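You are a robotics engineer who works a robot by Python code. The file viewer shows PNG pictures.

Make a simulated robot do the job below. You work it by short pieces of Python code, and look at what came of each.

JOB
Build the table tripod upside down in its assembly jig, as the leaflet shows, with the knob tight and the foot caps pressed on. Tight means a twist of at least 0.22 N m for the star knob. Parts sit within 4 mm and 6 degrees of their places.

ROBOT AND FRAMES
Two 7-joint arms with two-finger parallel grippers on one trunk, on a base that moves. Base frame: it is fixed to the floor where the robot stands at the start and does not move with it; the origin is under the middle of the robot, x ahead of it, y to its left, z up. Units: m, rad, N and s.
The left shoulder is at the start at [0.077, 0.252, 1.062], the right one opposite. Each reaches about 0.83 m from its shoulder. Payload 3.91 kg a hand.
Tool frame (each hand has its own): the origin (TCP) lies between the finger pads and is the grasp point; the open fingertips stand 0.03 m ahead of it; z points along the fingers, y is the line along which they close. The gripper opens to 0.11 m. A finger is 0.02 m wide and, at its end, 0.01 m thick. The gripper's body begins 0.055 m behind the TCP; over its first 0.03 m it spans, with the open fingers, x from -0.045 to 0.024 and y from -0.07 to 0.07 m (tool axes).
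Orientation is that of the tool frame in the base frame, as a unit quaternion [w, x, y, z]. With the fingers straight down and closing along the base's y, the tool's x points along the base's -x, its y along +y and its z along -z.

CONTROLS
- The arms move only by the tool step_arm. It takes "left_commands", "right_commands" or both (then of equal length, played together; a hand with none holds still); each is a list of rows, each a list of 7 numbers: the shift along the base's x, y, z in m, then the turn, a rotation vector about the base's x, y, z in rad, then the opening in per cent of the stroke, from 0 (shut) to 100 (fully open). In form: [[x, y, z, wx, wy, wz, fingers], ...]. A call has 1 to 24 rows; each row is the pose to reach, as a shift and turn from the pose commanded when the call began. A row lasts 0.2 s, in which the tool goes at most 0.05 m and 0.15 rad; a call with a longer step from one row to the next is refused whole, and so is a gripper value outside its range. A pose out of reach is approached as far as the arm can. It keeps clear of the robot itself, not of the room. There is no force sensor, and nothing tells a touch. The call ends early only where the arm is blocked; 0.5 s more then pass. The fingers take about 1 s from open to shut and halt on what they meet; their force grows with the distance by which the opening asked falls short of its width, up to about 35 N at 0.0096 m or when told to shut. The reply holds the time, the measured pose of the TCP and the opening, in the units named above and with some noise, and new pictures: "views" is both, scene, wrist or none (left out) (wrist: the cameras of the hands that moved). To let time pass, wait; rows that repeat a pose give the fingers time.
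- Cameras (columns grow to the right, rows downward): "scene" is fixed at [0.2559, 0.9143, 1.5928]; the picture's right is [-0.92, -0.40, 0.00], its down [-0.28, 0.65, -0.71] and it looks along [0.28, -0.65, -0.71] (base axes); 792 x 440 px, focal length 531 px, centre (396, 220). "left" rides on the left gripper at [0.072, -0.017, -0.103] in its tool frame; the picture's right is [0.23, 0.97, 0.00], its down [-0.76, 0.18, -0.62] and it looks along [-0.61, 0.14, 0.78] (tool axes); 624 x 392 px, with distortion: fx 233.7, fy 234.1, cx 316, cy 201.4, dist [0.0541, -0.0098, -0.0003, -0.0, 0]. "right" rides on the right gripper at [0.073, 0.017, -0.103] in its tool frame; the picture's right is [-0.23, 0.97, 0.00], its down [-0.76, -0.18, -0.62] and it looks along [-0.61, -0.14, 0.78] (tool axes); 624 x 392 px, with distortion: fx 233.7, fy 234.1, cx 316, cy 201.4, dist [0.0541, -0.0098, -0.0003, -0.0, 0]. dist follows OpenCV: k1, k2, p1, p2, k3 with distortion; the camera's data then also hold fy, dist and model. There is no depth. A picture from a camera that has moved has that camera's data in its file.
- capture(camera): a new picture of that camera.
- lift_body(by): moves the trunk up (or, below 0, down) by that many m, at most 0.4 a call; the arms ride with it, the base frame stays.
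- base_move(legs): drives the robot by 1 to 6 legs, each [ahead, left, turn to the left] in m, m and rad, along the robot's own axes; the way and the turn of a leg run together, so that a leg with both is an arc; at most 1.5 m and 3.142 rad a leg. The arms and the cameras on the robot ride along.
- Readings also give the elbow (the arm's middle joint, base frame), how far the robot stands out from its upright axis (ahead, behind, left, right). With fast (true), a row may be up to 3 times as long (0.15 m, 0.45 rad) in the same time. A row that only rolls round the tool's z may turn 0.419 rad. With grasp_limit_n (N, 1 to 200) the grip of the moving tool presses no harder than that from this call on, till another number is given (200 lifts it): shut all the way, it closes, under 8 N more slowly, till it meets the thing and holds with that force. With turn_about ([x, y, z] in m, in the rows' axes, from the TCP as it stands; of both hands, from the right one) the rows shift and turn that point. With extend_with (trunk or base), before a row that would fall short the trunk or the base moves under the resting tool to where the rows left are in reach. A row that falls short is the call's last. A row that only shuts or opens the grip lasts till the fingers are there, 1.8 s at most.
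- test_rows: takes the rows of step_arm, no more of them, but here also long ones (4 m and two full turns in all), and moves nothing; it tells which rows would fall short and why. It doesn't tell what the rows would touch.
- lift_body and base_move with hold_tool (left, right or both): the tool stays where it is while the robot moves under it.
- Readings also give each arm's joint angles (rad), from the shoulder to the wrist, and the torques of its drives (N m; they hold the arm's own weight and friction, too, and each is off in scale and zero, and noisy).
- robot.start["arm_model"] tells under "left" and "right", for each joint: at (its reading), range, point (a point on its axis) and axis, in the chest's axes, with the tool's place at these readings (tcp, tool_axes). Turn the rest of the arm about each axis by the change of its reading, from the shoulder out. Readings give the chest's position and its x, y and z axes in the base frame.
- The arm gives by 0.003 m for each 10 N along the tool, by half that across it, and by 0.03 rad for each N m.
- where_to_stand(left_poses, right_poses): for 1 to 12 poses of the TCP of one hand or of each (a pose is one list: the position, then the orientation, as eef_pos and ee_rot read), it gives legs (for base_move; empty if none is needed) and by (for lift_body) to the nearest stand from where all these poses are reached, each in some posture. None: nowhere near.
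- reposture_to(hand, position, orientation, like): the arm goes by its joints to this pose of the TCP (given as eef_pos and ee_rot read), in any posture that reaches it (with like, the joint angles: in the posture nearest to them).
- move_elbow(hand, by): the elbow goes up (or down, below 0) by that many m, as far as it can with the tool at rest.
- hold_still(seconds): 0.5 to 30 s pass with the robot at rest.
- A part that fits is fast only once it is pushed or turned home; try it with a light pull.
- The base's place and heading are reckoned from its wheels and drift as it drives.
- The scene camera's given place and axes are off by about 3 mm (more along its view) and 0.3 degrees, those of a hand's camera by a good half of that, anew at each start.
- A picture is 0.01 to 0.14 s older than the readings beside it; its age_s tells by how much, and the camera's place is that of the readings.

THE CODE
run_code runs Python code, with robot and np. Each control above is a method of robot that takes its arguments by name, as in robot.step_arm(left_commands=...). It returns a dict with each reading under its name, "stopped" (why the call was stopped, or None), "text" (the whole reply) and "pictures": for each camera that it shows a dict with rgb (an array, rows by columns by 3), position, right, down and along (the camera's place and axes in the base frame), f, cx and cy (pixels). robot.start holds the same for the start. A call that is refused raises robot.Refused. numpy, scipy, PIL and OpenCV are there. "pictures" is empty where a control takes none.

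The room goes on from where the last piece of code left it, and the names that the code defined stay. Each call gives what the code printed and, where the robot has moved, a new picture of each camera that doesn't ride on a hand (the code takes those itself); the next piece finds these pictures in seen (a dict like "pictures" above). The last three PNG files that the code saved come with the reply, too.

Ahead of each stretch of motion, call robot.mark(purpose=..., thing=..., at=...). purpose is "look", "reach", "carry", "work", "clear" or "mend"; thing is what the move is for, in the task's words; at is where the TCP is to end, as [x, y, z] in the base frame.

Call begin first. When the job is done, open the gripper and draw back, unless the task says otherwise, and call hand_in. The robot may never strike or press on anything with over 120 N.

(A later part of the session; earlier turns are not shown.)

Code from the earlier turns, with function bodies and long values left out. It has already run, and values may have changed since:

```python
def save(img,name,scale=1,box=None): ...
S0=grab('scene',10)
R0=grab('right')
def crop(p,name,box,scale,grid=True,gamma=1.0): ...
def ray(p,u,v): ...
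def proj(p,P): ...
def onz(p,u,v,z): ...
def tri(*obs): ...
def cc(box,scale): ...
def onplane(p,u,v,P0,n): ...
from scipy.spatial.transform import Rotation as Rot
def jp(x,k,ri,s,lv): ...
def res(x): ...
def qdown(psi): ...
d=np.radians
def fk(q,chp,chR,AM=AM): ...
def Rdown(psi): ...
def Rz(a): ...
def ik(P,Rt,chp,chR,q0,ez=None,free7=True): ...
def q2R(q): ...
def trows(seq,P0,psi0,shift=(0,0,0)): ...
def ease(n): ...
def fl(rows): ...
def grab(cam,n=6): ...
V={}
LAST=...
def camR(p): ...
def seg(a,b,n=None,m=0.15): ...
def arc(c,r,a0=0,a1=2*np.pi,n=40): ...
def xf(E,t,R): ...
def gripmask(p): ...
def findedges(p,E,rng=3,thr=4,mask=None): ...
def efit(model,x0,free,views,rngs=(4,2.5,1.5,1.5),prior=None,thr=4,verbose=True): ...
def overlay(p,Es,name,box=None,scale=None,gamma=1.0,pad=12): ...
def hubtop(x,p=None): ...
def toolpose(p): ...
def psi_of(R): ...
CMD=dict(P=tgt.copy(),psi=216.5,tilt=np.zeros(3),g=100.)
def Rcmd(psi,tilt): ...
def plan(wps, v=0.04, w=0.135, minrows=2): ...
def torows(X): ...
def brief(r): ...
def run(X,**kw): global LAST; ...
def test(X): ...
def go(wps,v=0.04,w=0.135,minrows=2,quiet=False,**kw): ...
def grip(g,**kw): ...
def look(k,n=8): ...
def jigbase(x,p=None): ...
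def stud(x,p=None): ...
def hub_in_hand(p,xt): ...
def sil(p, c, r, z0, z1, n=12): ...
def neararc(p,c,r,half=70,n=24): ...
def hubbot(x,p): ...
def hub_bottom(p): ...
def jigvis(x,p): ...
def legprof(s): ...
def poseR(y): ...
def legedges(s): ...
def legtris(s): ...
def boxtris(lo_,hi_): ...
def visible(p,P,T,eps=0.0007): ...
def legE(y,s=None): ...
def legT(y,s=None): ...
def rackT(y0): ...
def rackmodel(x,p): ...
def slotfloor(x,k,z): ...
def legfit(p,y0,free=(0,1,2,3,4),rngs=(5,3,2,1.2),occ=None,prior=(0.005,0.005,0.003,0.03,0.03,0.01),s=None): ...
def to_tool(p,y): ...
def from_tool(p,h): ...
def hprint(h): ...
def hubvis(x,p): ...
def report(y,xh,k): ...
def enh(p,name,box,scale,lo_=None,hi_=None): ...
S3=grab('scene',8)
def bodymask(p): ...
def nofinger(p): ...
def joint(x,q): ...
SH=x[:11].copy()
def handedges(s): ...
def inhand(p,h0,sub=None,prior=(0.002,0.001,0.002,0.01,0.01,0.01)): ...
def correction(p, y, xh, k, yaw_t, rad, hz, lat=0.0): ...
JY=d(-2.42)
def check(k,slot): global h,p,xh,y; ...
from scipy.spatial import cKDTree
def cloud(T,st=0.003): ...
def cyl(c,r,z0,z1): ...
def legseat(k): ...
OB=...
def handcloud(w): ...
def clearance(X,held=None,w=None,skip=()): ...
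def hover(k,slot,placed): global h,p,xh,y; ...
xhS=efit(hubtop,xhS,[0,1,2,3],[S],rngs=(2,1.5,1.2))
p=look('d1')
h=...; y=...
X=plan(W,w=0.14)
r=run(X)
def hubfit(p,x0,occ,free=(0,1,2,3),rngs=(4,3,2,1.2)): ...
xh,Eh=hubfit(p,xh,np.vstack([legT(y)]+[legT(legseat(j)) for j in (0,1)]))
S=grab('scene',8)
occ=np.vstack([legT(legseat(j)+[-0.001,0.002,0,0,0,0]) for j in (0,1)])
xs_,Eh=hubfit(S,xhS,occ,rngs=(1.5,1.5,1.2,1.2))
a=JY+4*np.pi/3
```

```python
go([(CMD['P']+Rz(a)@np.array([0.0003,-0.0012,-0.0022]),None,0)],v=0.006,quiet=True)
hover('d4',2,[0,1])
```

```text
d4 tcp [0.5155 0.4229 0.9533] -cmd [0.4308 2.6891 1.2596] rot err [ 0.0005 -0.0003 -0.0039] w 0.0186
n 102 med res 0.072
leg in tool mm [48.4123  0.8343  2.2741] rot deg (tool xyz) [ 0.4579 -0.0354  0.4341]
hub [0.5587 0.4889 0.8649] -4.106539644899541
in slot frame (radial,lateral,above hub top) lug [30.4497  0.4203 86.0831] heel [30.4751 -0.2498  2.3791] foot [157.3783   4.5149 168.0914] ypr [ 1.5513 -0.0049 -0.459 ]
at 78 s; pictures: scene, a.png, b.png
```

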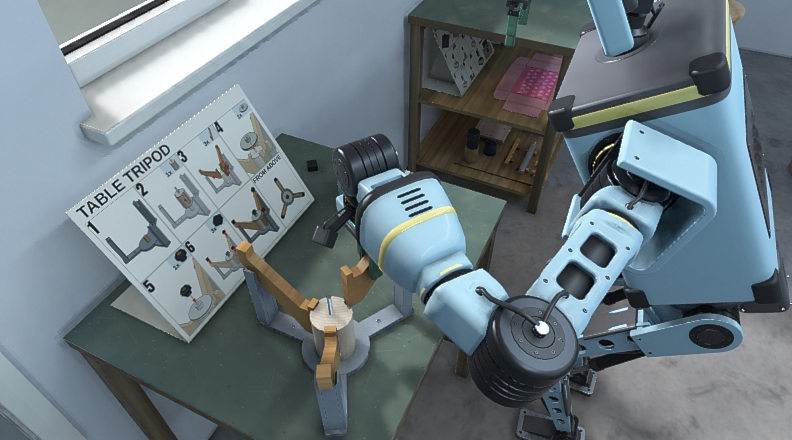

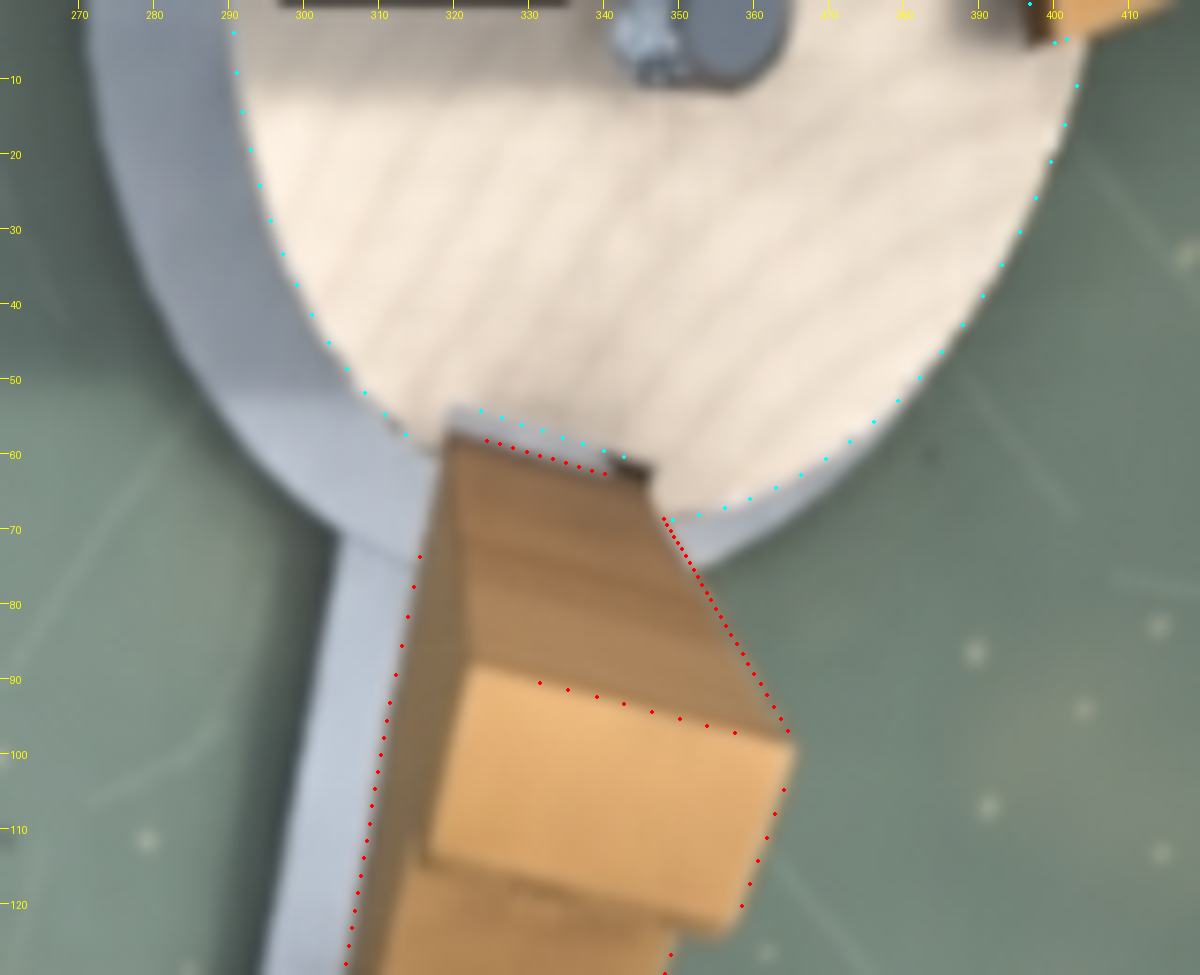

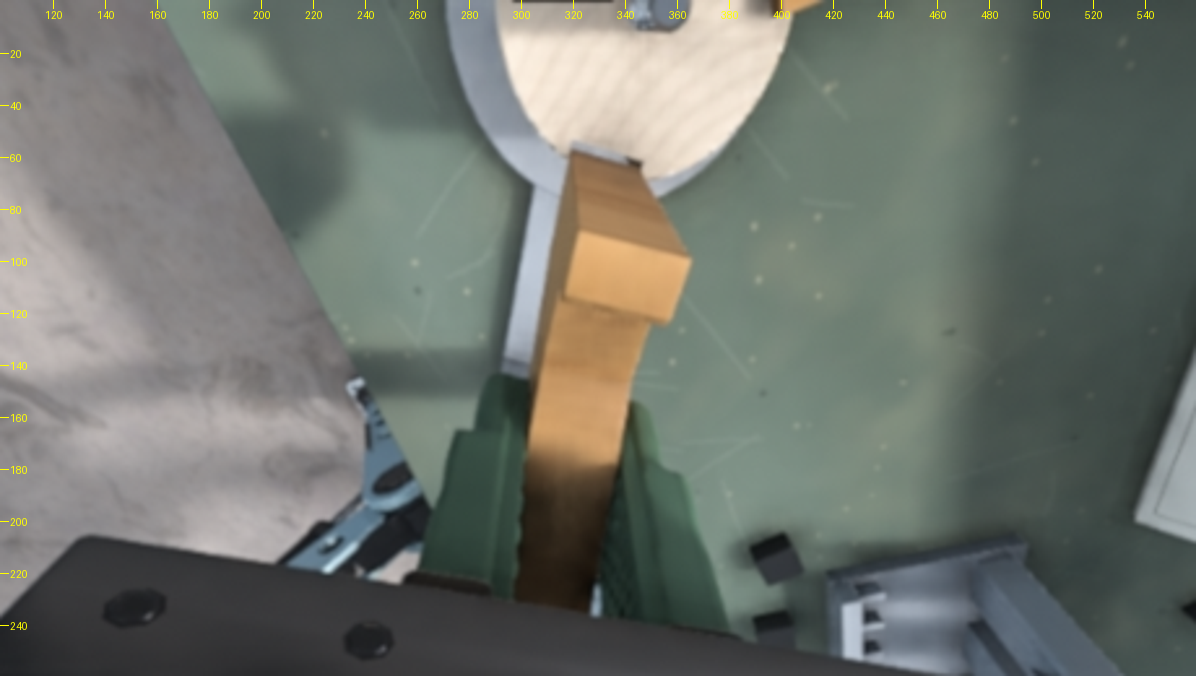

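```python
P=CMD['P']+Rz(a)@np.array([0,0.0002,0])
run(np.array([np.r_[P+[0,0,dz],CMD['psi'],0,0,0,0] for dz in (-0.002,-0.0045,-0.007)])); print(LAST['left_joint torques'],LAST['left_eef_pos'],CMD['P'])
p=look('d5'); y,h5,E=inhand(p,h,sub=lambda E:E[:,2]>-0.07); xh[3]=d(-3.7); xh,Eh=hubfit(p,xh,np.vstack([legT(y),legT(legseat(0))]),free=(0,1,2)); print('hub',xh,np.degrees(xh[3])); report(y,xh,2)
overlay(p,[E,Eh],'a.png',box=(295,30,375,110))
```

```text
[9.61, -2.5, 8.0, 0.66, -0.03, 0.02, -0.17] [0.5155, 0.421, 0.9443] [0.5153 0.4201 0.945 ]
d5 tcp [0.5169 0.421  0.945 ] -cmd [ 1.5864  0.9221 -0.0187] rot err [ 0.0038  0.0018 -0.0034] w 0.0186
n 83 med res 0.164
leg in tool mm [49.2431 -0.1468 -1.3829] rot deg (tool xyz) [-0.3998 -0.9036  0.5702]
hub [ 0.5597  0.4873  0.864  -0.0646  0.035   0.0099  0.0289] -3.7000000000000006
in slot frame (radial,lateral,above hub top) lug [29.7016 -0.3604 82.5116] heel [30.8274 -0.0426 -1.187 ] foot [155.5662   1.6263 166.2202] ypr [ 1.0369 -0.7745  0.2035]
at 79 s; pictures: scene, a.png
```

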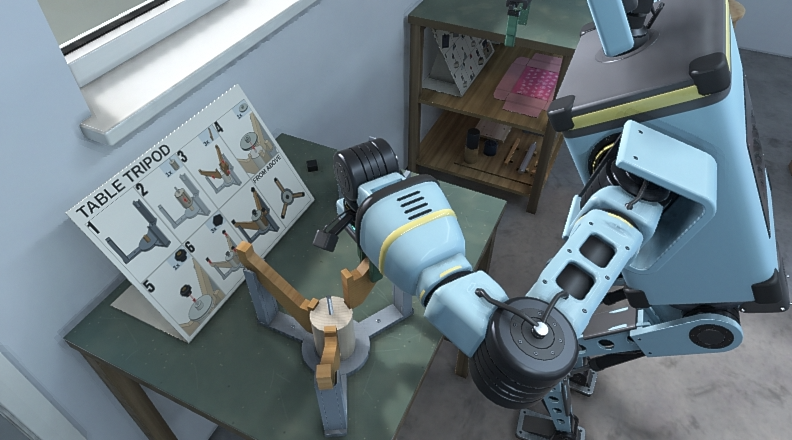

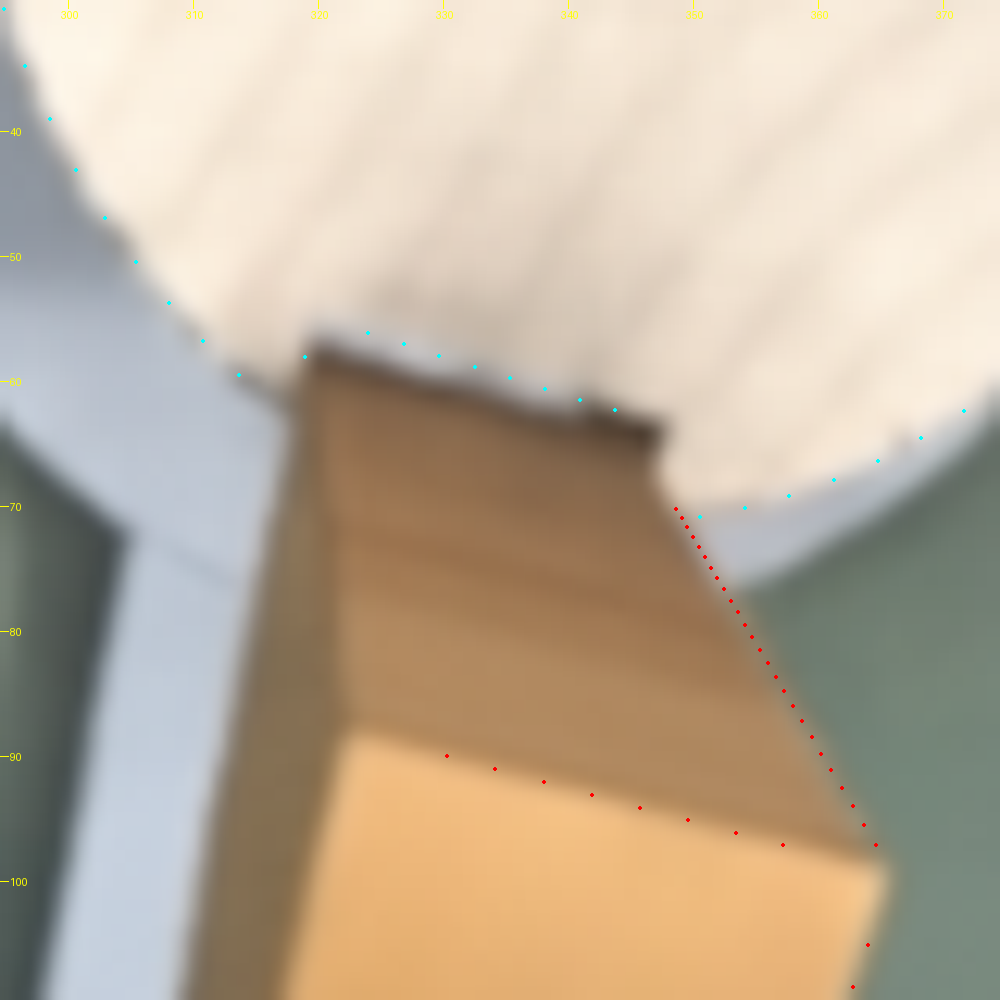

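```python
h=(np.array([0.0483,0.0008,0.0028]),h[1])
def check2(k,slot):
    global p,y,xh
    p=look(k); y=from_tool(p,h); xh[3]=d(-3.7); xh,Eh=hubfit(p,xh,np.vstack([legT(y),legT(legseat(0))]),free=(0,1,2)); print('hub',xh[:3]); report(y,xh,slot)
    overlay(p,[xf(handedges(SH),y[:3],poseR(y)),Eh],'a.png',box=(240,0,440,200))
go([(CMD['P']+[0,0,-0.04],None,0)],v=0.011,quiet=True); print(LAST['left_joint torques'],LAST['left_eef_pos'],CMD['P'])
check2('d6',2)
if abs(LAST['left_eef_pos'][2]-CMD['P'][2])<0.0022:
    dz=(xh[2]+0.0060)-y[2]; print(dz)
    rad=(Rz(a).T@(y[:3]-xh[:3]))[0]; dr=Rz(a)@np.array([min(0,0.0290-rad),0,0])
    go([(CMD['P']+[0,0,dz+0.008]+dr/2,None,0),(CMD['P']+[0,0,dz]+dr,None,0)],v=0.007,quiet=True); print(LAST['left_joint torques'],LAST['left_eef_pos'],CMD['P'])
    check2('d7',2)
```

```text
[9.99, -1.41, 8.27, 1.07, -0.04, 0.05, -0.15] [0.5152, 0.4197, 0.9052] [0.5153 0.4201 0.905 ]
d6 tcp [0.5174 0.4215 0.9058] -cmd [2.1049 1.3913 0.7857] rot err [ 0.0021  0.0014 -0.0008] w 0.0186
hub [0.5599 0.4881 0.8645]
in slot frame (radial,lateral,above hub top) lug [30.7751  0.9092 38.5808] heel [ 30.7613   0.0484 -45.1215] foot [157.7549   4.6794 120.5253] ypr [ 1.3206  0.0231 -0.5888]
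-0.03258076693188561
[8.51, -0.68, 7.44, 1.51, 0.14, 0.27, -0.16] [0.5163, 0.4212, 0.8717] [0.5162 0.4216 0.8724]
d7 tcp [0.5172 0.4228 0.8726] -cmd [0.9289 1.2085 0.2202] rot err [ 0.001   0.0003 -0.0026] w 0.0186
hub [0.5593 0.488  0.8634]
in slot frame (radial,lateral,above hub top) lug [29.3     0.541   6.4848] heel [ 29.3155  -0.1965 -77.2187] foot [156.2561   3.9654  88.4812] ypr [ 1.2191  0.0002 -0.5049]
at 82 s; pictures: scene, a.png
```

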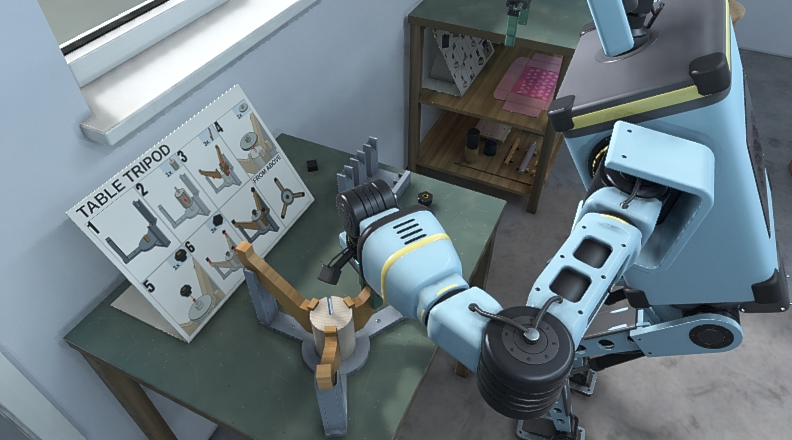

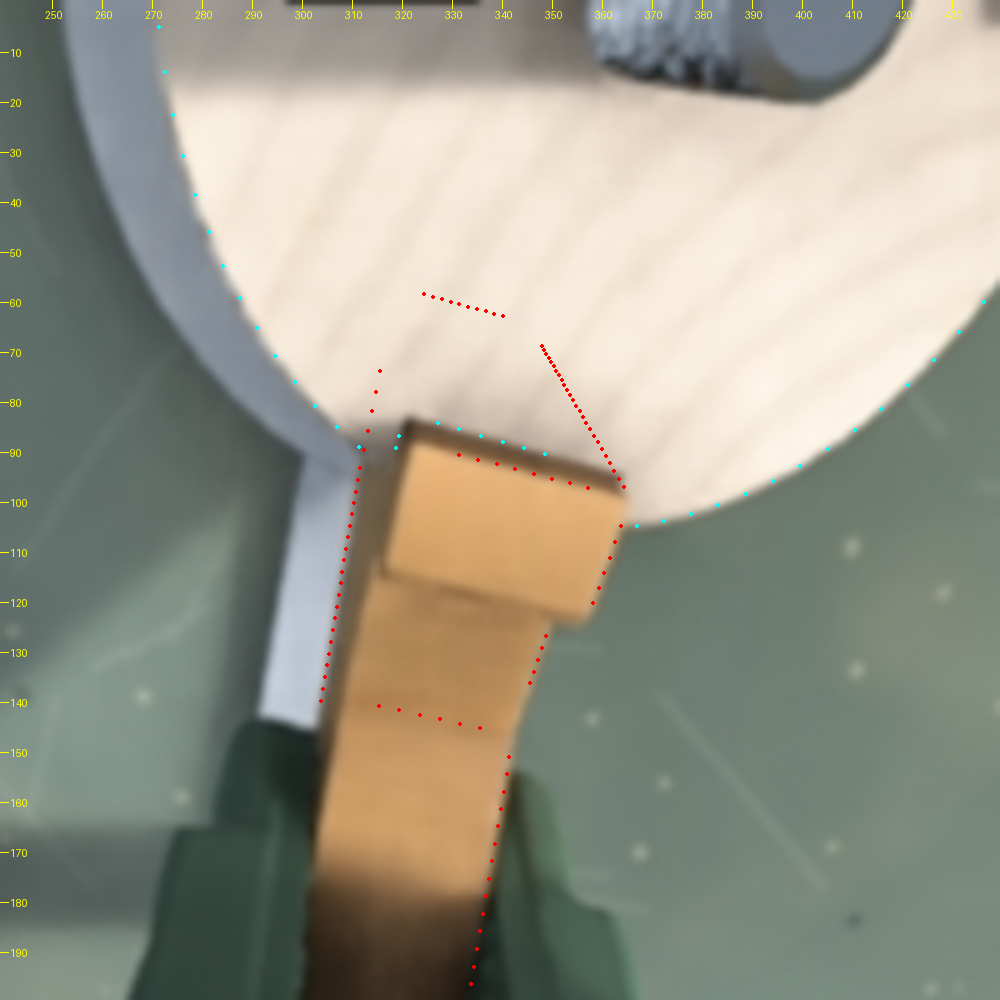

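```python
robot.mark(purpose='clear',thing='third leg',at=[0.52,0.41,0.95])
grip(36)
p=look('d8'); crop(p,'c.png',(240,0,440,200),4)
def platem(x,p):
    c=x[:2]+(x[7:9] if p['cam']=='scene' else x[9:11] if p['cam']=='right' else 0)
    return np.vstack([arc([*c,x[2]],x[3],n=48),arc([*c,x[4]],x[5],n=24),neararc(p,[*c,x[2]],x[5],60,10)])
x0=np.array([0.484,0.2265,0.768,0.047,0.779,0.0115,0,0,0,0,0])
xp=efit(platem,x0,[0,1,2,3,4,5,7,8,9,10],[V['a1'],V['a0'],S0,R0],rngs=(3,2,1.5,1.2),prior=[0.01]*7+[0.001]*4); print(xp)
overlay(V['a1'],platem(xp,V['a1']),'a.png'); overlay(S0,platem(xp,S0),'b.png')
```

```text
width 0.0397
d8 tcp [0.5172 0.4216 0.8715] -cmd [ 0.9375  0.0356 -0.8882] rot err [-0.0006 -0.0004 -0.0021] w 0.0397
n 309 med res 0.229
[ 0.4849  0.2276  0.7662  0.0446  0.7802  0.0123  0.     -0.0015  0.0028 -0.0017 -0.0001]
at 83 s; pictures: scene, c.png, a.png, b.png
```

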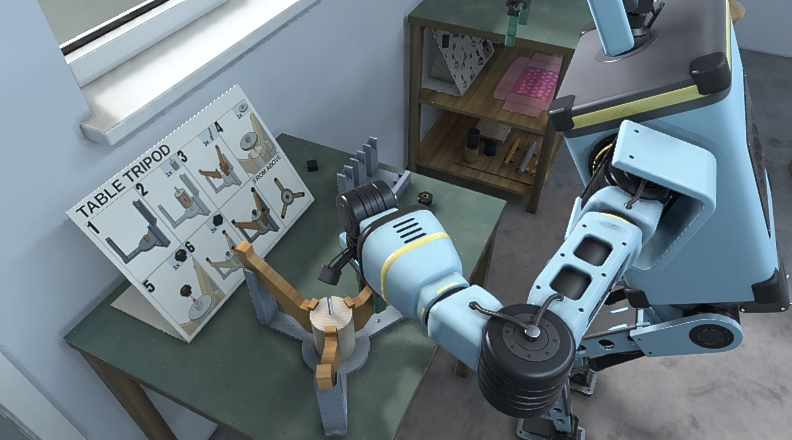

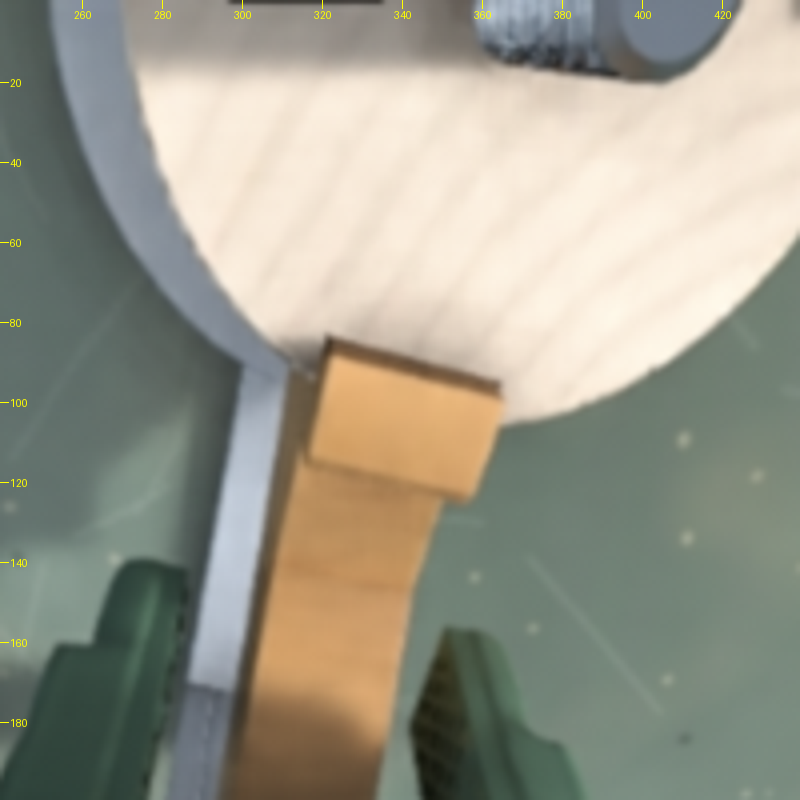

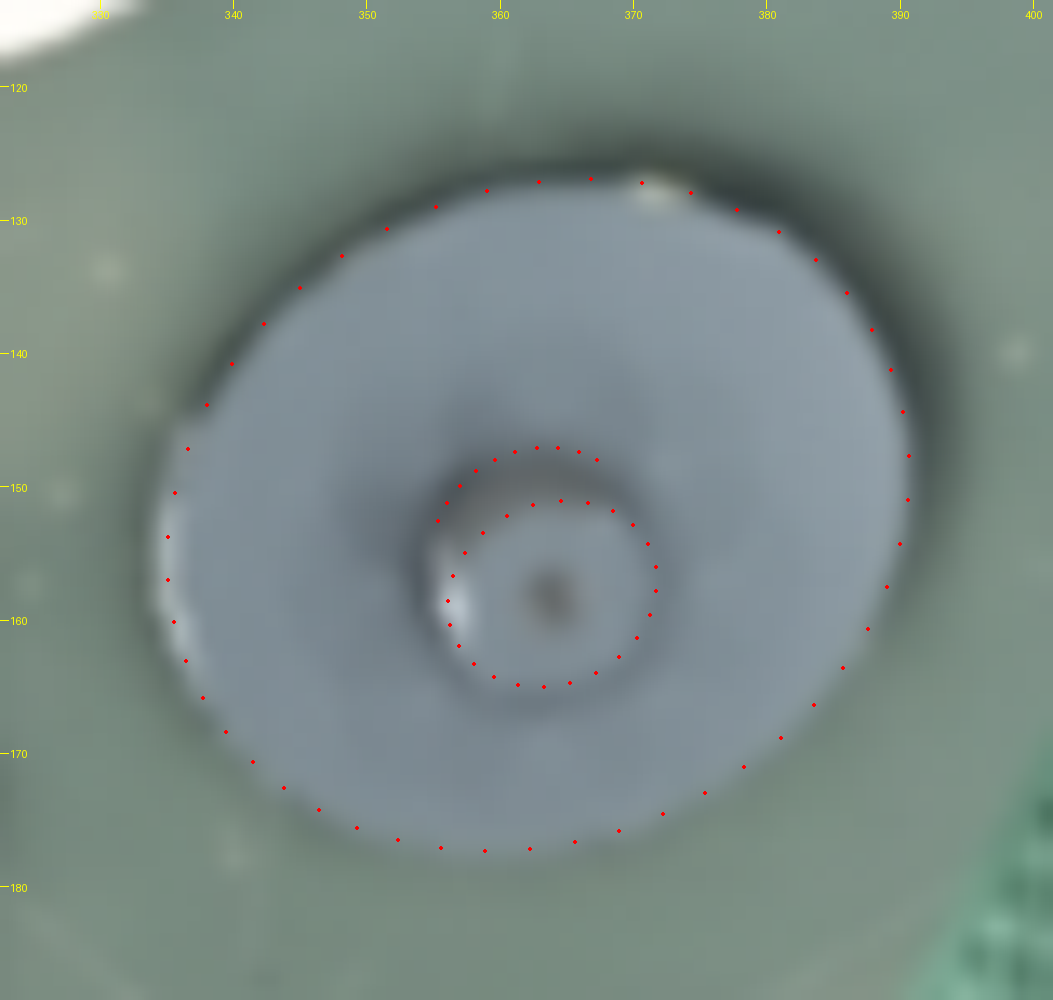

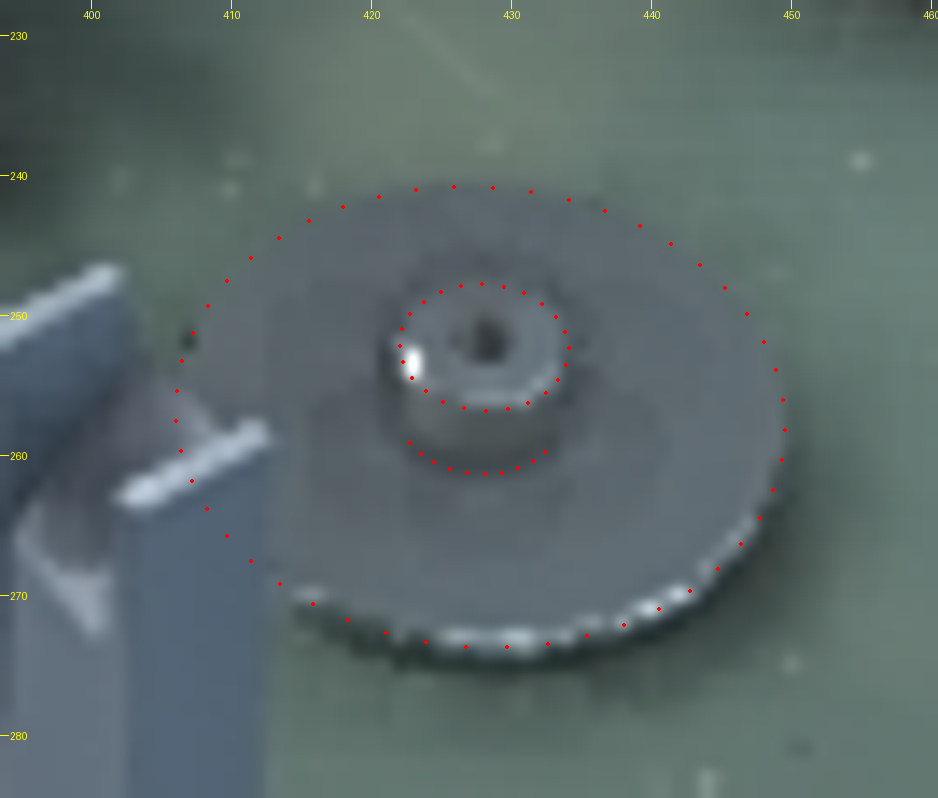

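```python
PROF=np.array([[0.0,0.05],[0.04,0.05],[0.06,0.066],[0.10,0.068],[0.14,0.06],[0.18,0.04],[0.26,0.045]])
def armcloud(q,chp,chR,prof=PROF,n=24,st=0.01):
    P,R_,pts=fk(q,chp,chR); wr=pts[5]; ax=pts[4]-wr; ax/=np.linalg.norm(ax)
    e1=np.cross(ax,[0,0,1]); e1/=np.linalg.norm(e1); e2=np.cross(ax,e1); a=np.linspace(0,2*np.pi,n,endpoint=False)[:,None]
    out=[wr+ax*s+np.interp(s,prof[:,0],prof[:,1])*(np.cos(a)*e1+np.sin(a)*e2) for s in np.arange(0,0.261,st)]
    u=np.random.RandomState(0).randn(300,3); u/=np.linalg.norm(u,axis=1)[:,None]
    return np.vstack(out),np.vstack([wr+0.055*u,pts[3]+0.07*u]),pts
S4=grab('scene',4)
for nm,S_ in (('a.png',S4),('b.png',S3)):
    C_,B_,pts=armcloud(S_['q'],S_['chp'],S_['chR'],st=0.02,n=36)
    overlay(S_,[C_,np.array(pts)],nm,box=(240,130,620,440))
print(S4['q'])
```

```text
[ 2.306  1.445 -1.758  2.075 -1.559  1.546  1.639]
at 83 s; pictures: a.png, b.png
```

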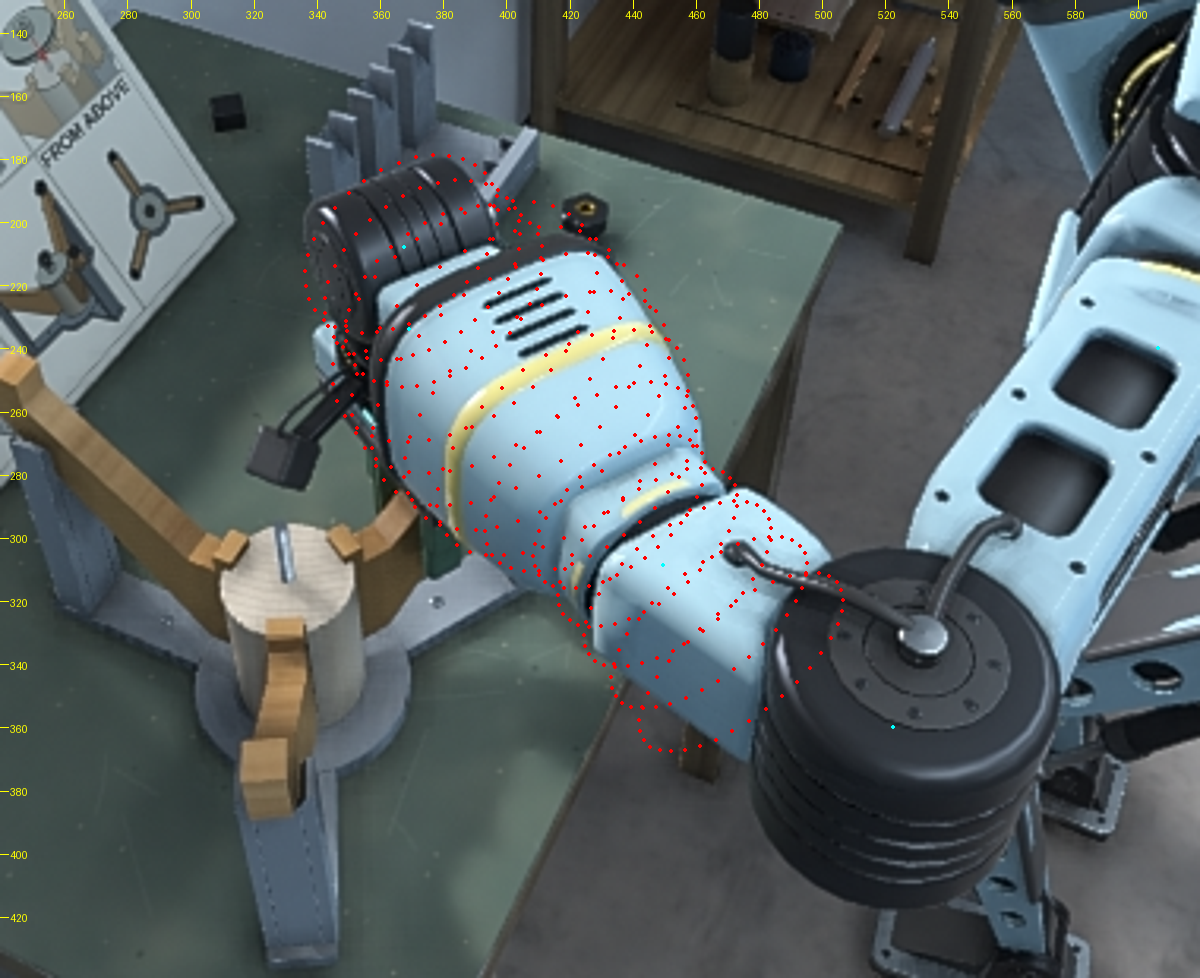

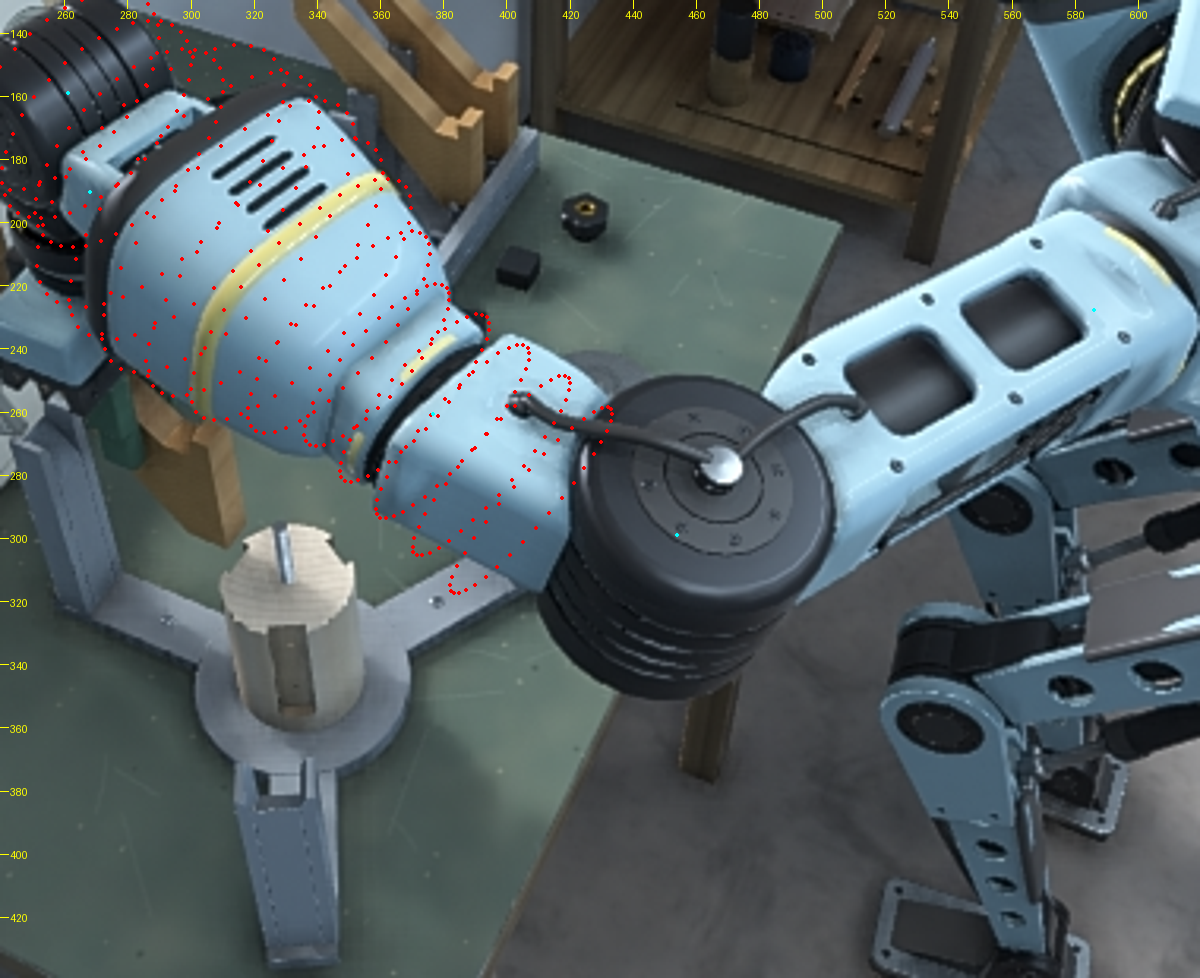

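```python
def jac(q,chp,chR):
    P,R_,_=fk(q,chp,chR); J=np.zeros((6,7))
    for i in range(7):
        qq=q.copy();qq[i]+=1e-5; P2,R2,_=fk(qq,chp,chR); J[:3,i]=(P2-P)/1e-5; J[3:,i]=Rot.from_matrix(R2@R_.T).as_rotvec()/1e-5
    return P,R_,J
def follow(q,X,chp,chR):
    q=np.array(q,float); Q=[]
    for k in X:
        for it in range(3):
            P,R_,J=jac(q,chp,chR); e=np.r_[k[:3]-P,Rot.from_matrix(Rcmd(k[3],k[5:])@R_.T).as_rotvec()]; q=q+np.linalg.pinv(J)@e
        Q.append(q.copy())
    return np.array(Q)
def armclear(q,chp,chR):
    C_,B_,pts=armcloud(q,chp,chR); A_=np.vstack([C_,B_]); ds={k:cKDTree(v).query(A_)[0].min() for k,v in OB.items() if k.startswith('leg') or k=='leaflet'}; k=min(ds,key=ds.get); return k,round(ds[k]*1000),pts[3].round(3)
OB['leg2']=cloud(legT(legseat(2)))
pd1=V['d1']; Q=follow(pd1['q'],X,pd1['chp'],pd1['chR']); print('pred',Q[-1],'real',V['d2']['q'])
def now(): return np.array(LAST['left_joint angles']),np.array(LAST['chest position']),np.array(LAST['chest axes']).T
q,chp,chR=now()
W=[([0.519,0.424,0.945],418,40),([0.54,0.36,0.99],418,42),([0.50,0.24,0.95],418,45),([0.485,0.2275,0.80],418,45)]
X=plan(W); Q=follow(q,X,chp,chR)
for k,qq in zip(X,Q): print(k[:3],qq.round(2),armclear(qq,chp,chR))
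for nm,P in dict(plate=[0.485,0.2275,0.798],knob=[0.552,0.073,0.795],cap1=[0.587,0.203,0.79],cap2=[0.578,0.133,0.79]).items():
    for ez in (1.03,1.1,1.15,1.2):
        qq,e,el=ik(np.array(P),Rdown(d(418)),chp,chR,np.array([2.4,0.8,-1.9,2.2,-1.5,1.2,2.5]),ez); print(nm,ez,qq.round(2),round(e,4),armclear(qq,chp,chR))
```

```text
pred [ 2.4396  1.4123 -1.6173  2.0267 -1.4134  1.7775  1.6441] real [ 2.398  1.412 -1.574  2.028 -1.421  1.785  1.642]
[0.5164 0.4229 0.8929] [ 2.34  1.44 -1.73  2.07 -1.52  1.6   1.64] ('leg2', 91, array([0.25 , 0.579, 1.072]))
[0.5179 0.424  0.9301] [ 2.4   1.43 -1.68  2.05 -1.46  1.69  1.64] ('leg2', 119, array([0.253, 0.578, 1.079]))
[0.5245 0.4141 0.9636] [ 2.45  1.38 -1.64  2.02 -1.41  1.77  1.67] ('leg2', 139, array([0.268, 0.573, 1.089]))
[0.5355 0.3848 0.9835] [ 2.48  1.29 -1.62  2.   -1.36  1.79  1.75] ('leg2', 146, array([0.294, 0.563, 1.101]))
[0.5392 0.3491 0.9895] [ 2.48  1.21 -1.61  2.02 -1.33  1.77  1.85] ('leg2', 145, array([0.317, 0.552, 1.111]))
[0.5309 0.3132 0.984 ] [ 2.48  1.15 -1.61  2.09 -1.31  1.74  1.97] ('leg2', 138, array([0.334, 0.543, 1.115]))
[0.5189 0.2793 0.9745] [ 2.46  1.09 -1.61  2.16 -1.3   1.69  2.09] ('leg2', 131, array([0.35 , 0.534, 1.119]))
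[0.505  0.2482 0.9596] [ 2.44  1.03 -1.63  2.22 -1.32  1.64  2.21] ('leg2', 121, array([0.366, 0.522, 1.12 ]))
[0.4947 0.235  0.9277] [ 2.39  1.02 -1.66  2.28 -1.39  1.58  2.28] ('leg2', 97, array([0.374, 0.519, 1.11 ]))
[0.4895 0.2308 0.8911] [ 2.32  1.01 -1.71  2.32 -1.49  1.52  2.31] ('leg2', 68, array([0.378, 0.518, 1.095]))
[0.4865 0.2285 0.854 ] [ 2.25  1.   -1.77  2.33 -1.59  1.46  2.33] ('leg2', 37, array([0.382, 0.517, 1.08 ]))
[0.4851 0.2276 0.8168] [ 2.18  0.99 -1.82  2.32 -1.7   1.4   2.35] ('leg2', 8, array([0.386, 0.514, 1.063]))
[0.485  0.2275 0.8   ] [ 2.14  0.98 -1.84  2.31 -1.75  1.37  2.35] ('leg2', 2, array([0.388, 0.513, 1.056]))
plate 1.03 [ 2.    1.   -1.68  2.3  -1.78  1.45  2.34] 0.0 ('leg2', 2, array([0.382, 0.515, 1.03 ]))
plate 1.1 [ 2.38  0.92 -2.12  2.3  -1.7   1.21  2.38] 0.0 ('leg2', 8, array([0.398, 0.502, 1.1  ]))
plate 1.15 [ 2.59  0.81 -2.38  2.3  -1.64  1.02  2.4 ] 0.0 ('leg2', 25, array([0.408, 0.479, 1.15 ]))
plate 1.2 [ 2.73  0.68 -2.57  2.3  -1.58  0.84  2.41] 0.0 ('leg2', 39, array([0.416, 0.448, 1.193]))
knob 1.03 [ 2.04  0.46 -1.7   1.9  -1.7   1.44  2.47] 0.0 ('leg2', 7, array([0.489, 0.372, 1.03 ]))
knob 1.1 [ 2.29  0.39 -1.99  1.9  -1.54  1.18  2.49] 0.0 ('leg2', 77, array([0.495, 0.354, 1.1  ]))
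knob 1.15 [ 2.46  0.3  -2.2   1.9  -1.41  0.99  2.47] 0.0 ('leg2', 127, array([0.492, 0.327, 1.15 ]))
knob 1.2 [ 2.63  0.16 -2.41  1.9  -1.21  0.76  2.39] 0.0 ('leg2', 168, array([0.482, 0.283, 1.2  ]))
cap1 1.03 [ 2.02  0.79 -1.68  1.91 -1.71  1.42  2.15] 0.0 ('leg2', 16, array([0.434, 0.466, 1.03 ]))
cap1 1.1 [ 2.33  0.71 -2.08  1.91 -1.55  1.17  2.17] 0.0 ('leg2', 42, array([0.446, 0.45 , 1.1  ]))
cap1 1.15 [ 2.52  0.6  -2.34  1.91 -1.41  0.97  2.15] 0.0 ('leg2', 62, array([0.452, 0.423, 1.15 ]))
cap1 1.2 [ 2.66  0.45 -2.57  1.91 -1.24  0.77  2.08] 0.0 ('leg2', 79, array([0.456, 0.382, 1.195]))
cap2 1.03 [ 2.04  0.61 -1.7   1.89 -1.7   1.42  2.31] 0.0 ('leg2', 21, array([0.468, 0.417, 1.03 ]))
cap2 1.1 [ 2.31  0.54 -2.04  1.89 -1.54  1.17  2.32] 0.0 ('leg2', 80, array([0.477, 0.399, 1.1  ]))
cap2 1.15 [ 2.48  0.43 -2.27  1.89 -1.4   0.97  2.3 ] 0.0 ('leg2', 102, array([0.478, 0.371, 1.15 ]))
cap2 1.2 [ 2.64  0.27 -2.5   1.89 -1.19  0.74  2.22] 0.0 ('leg2', 127, array([0.475, 0.324, 1.2  ]))
at 83 s; pictures: none, as the robot has not moved
```

```python
def lin(pts,psi=418,n=6):
    out=[]
    for A_,B_ in zip(pts[:-1],pts[1:]):
        for t in np.linspace(0,1,n+1)[1:]: out.append(np.r_[np.array(A_)*(1-t)+np.array(B_)*t,psi,0,0,0,0])
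    return np.array(out)
for ez in (1.15,1.17):
    qq,e,el=ik(np.array([0.485,0.2275,0.798]),Rdown(d(418)),chp,chR,np.array([2.4,0.8,-1.9,2.2,-1.5,1.2,2.5]),ez); print('pick',qq.round(2),armclear(qq,chp,chR))
    pts=[[0.485,0.2275,0.798],[0.49,0.235,0.90],[0.58,0.33,0.96],[0.56,0.488,0.96],[0.56,0.488,0.91]]
    XX=lin(pts,n=4); Q=follow(qq,XX,chp,chR)
    for k,q_ in list(zip(XX,Q))[3::4]: print('  ',k[:3],q_.round(2),armclear(q_,chp,chR))
```

```text
pick [ 2.59  0.81 -2.38  2.3  -1.64  1.02  2.4 ] ('leg2', 25, array([0.408, 0.479, 1.15 ]))
   [0.49  0.235 0.9  ] [ 2.83  0.9  -2.28  2.31 -1.33  1.21  2.24] ('leg2', 102, array([0.364, 0.498, 1.192]))
   [0.58 0.33 0.96] [ 2.89  0.99 -2.27  1.91 -1.21  1.42  1.77] ('leg2', 145, array([0.338, 0.518, 1.186]))
   [0.56  0.488 0.96 ] [ 3.02  1.31 -2.35  1.75 -1.36  1.62  1.37] ('leg1', 146, array([0.263, 0.568, 1.13 ]))
   [0.56  0.488 0.91 ] [ 2.94  1.33 -2.4   1.78 -1.41  1.5   1.38] ('leg1', 111, array([0.263, 0.571, 1.117]))
pick [ 2.66  0.75 -2.47  2.3  -1.62  0.94  2.41] ('leg2', 32, array([0.412, 0.466, 1.17 ]))
   [0.49  0.235 0.9  ] [ 2.92  0.85 -2.38  2.31 -1.3   1.13  2.22] ('leg2', 107, array([0.362, 0.488, 1.213]))
   [0.58 0.33 0.96] [ 2.97  0.95 -2.38  1.91 -1.17  1.36  1.74] ('leg2', 149, array([0.336, 0.511, 1.203]))
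   [0.56  0.488 0.96 ] [ 3.12  1.28 -2.49  1.75 -1.33  1.57  1.36] ('leg1', 150, array([0.261, 0.566, 1.142]))
   [0.56  0.488 0.91 ] [ 3.04  1.3  -2.53  1.78 -1.38  1.46  1.37] ('leg1', 115, array([0.263, 0.568, 1.129]))
at 83 s; pictures: none, as the robot has not moved
```

```python
W=[([0.519,0.424,0.94],418,40),([0.545,0.375,0.985],418,42),([0.515,0.27,0.965],418,42),([0.487,0.23,0.905],418,42)]
X=plan(W); clearance(X,None,0.046)
Xd=lin([[0.487,0.23,0.905],[0.485,0.2275,0.798]],n=5); clearance(Xd,None,0.046)
robot.mark(purpose='reach',thing='clamp plate',at=[0.485,0.2275,0.798])
go(W)
q,chp,chR=now(); print(armclear(q,chp,chR))
LAST=r=robot.move_elbow(hand='left',by=float(1.205-LAST['left_elbow'][2])); brief(r)
q,chp,chR=now(); Q=follow(q,Xd,chp,chR); print(Q[-1].round(2),armclear(Q[-1],chp,chR))
p=look('e0')
def platem(x,p): return np.vstack([arc([x[0],x[1],x[2]],x[3],n=60),arc([x[0],x[1],x[2]+x[4]],x[5],n=24),neararc(p,x[:3],x[5],60,10)])
xp=efit(platem,[0.4849,0.2276,0.7662,0.0446,0.014,0.0123],[0,1,3,4,5],[p],rngs=(4,3,2,1.2)); print(xp)
overlay(p,platem(xp,p),'a.png',pad=30)
```

```text
10 rows
   ('hand', 'leg2') [(0, 12), (1, 18), (4, 20), (5, 27)]
5 rows
   ('hand', 'leg2') [(1, 22), (2, 22), (3, 22), (4, 22)]
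   ('hand', 'post2') [(2, 20), (3, 15), (4, 15)]
   time_s: 85.3
   left_eef_pos: [0.4866, 0.2288, 0.9039]
   left_ee_rot: [0.0, 0.875, 0.483, 0.001]
   left_gripper_width: 0.0452
   left_joint angles: [2.313, 1.014, -1.662, 2.323, -1.459, 1.552, 2.314]
   left_joint torques: [12.9, -1.35, 7.38, 0.02, 0.1, 0.14, -0.19]
   left_elbow: [0.3782, 0.5173, 1.0945]
   left joints allow a turn about the tool's z of: [5.236, -0.698]
   chest position: [0.1609, -0.0003, 1.0732]
('leg2', 77, array([0.377, 0.518, 1.096]))
   time_s: 86.8
   left_eef_pos: [0.4867, 0.2287, 0.9044]
   left_ee_rot: [0.0, 0.875, 0.483, 0.002]
   left_gripper_width: 0.0452
   left_joint angles: [2.902, 0.848, -2.344, 2.323, -1.297, 1.15, 2.234]
   left_joint torques: [11.42, -3.64, 6.33, -0.9, 0.01, 0.12, -0.19]
   left_elbow: [0.364, 0.4852, 1.2084]
   chest position: [0.1609, -0.0006, 1.0728]
[ 2.65  0.76 -2.46  2.3  -1.62  0.95  2.4 ] ('leg2', 31, array([0.411, 0.467, 1.168]))
e0 tcp [0.4871 0.231  0.9052] -cmd [0.1373 1.0285 0.2369] rot err [ 0.0006 -0.0008 -0.0001] w 0.0452
n 87 med res 0.193
[0.4814 0.2289 0.7662 0.0447 0.0139 0.0118]
at 87 s; pictures: scene, a.png
```

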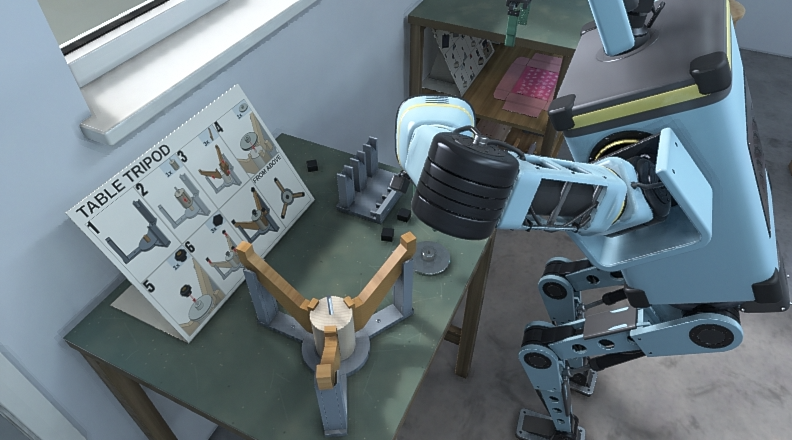

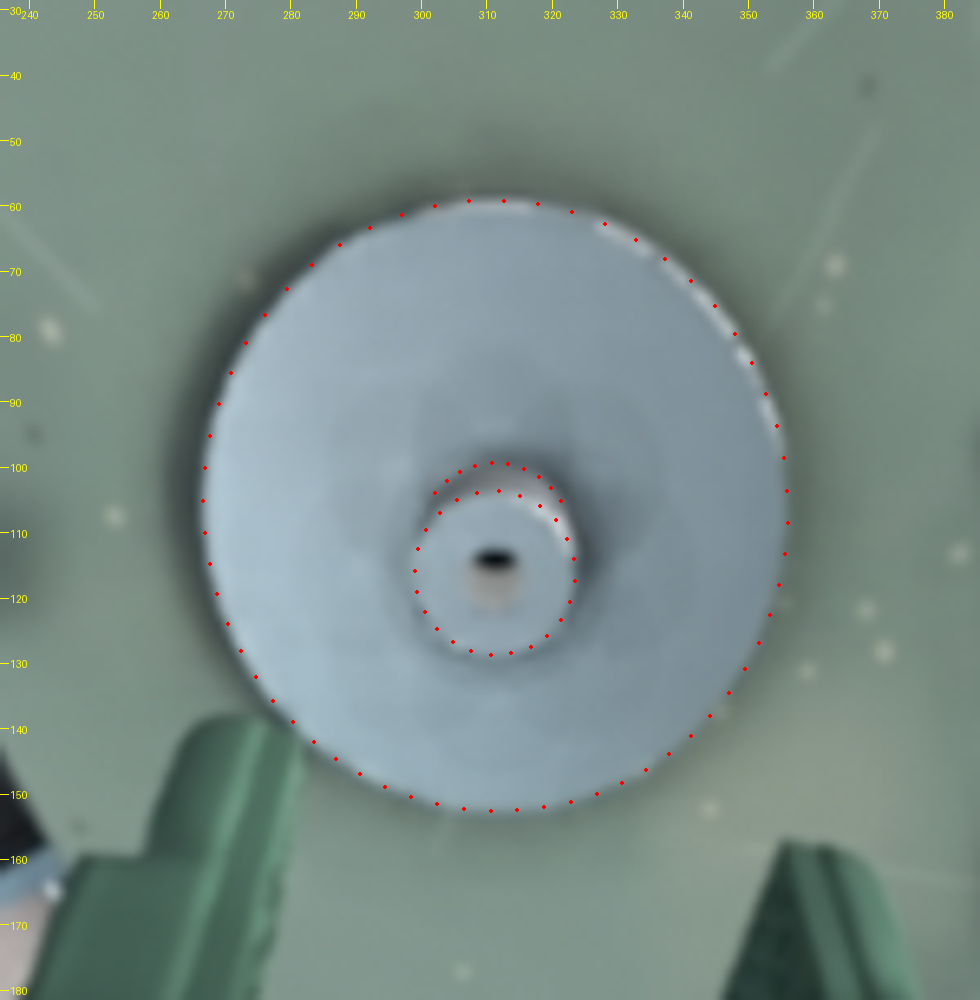

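```python
go([([0.4828,0.2277,0.86],418,40),([0.4825,0.2277,0.815],418,38)],v=0.022)
q,chp,chR=now(); print(armclear(q,chp,chR))
p=look('e1'); xp=efit(platem,xp,[0,1,2,4,5],[p],rngs=(5,3,2,1.2)); print(xp,'in tool',p['R'].T@(xp[:3]-p['tcp']))
overlay(p,platem(xp,p),'a.png',pad=30)
```

```text
time_s: 88.7
   left_eef_pos: [0.4821, 0.228, 0.8157]
   left_ee_rot: [-0.002, 0.876, 0.483, 0.001]
   left_gripper_width: 0.0424
   left_joint angles: [2.505, 0.909, -2.19, 2.328, -1.628, 1.187, 2.372]
   left_joint torques: [13.36, -2.62, 6.53, 1.36, 0.06, 0.12, -0.15]
   left_elbow: [0.3939, 0.4997, 1.1241]
   left joints allow a turn about the tool's z of: [5.236, -0.524]
   chest position: [0.1622, 0.0003, 1.0684]
('leg2', 25, array([0.395, 0.499, 1.122]))
e1 tcp [0.4834 0.2286 0.816 ] -cmd [0.8768 0.8771 1.041 ] rot err [ 0.001   0.0004 -0.0006] w 0.0424
n 64 med res 0.264
[0.4827 0.2283 0.767  0.0447 0.014  0.012 ] in tool [-0.0007 -0.0003  0.049 ]
at 89 s; pictures: scene, a.png
```

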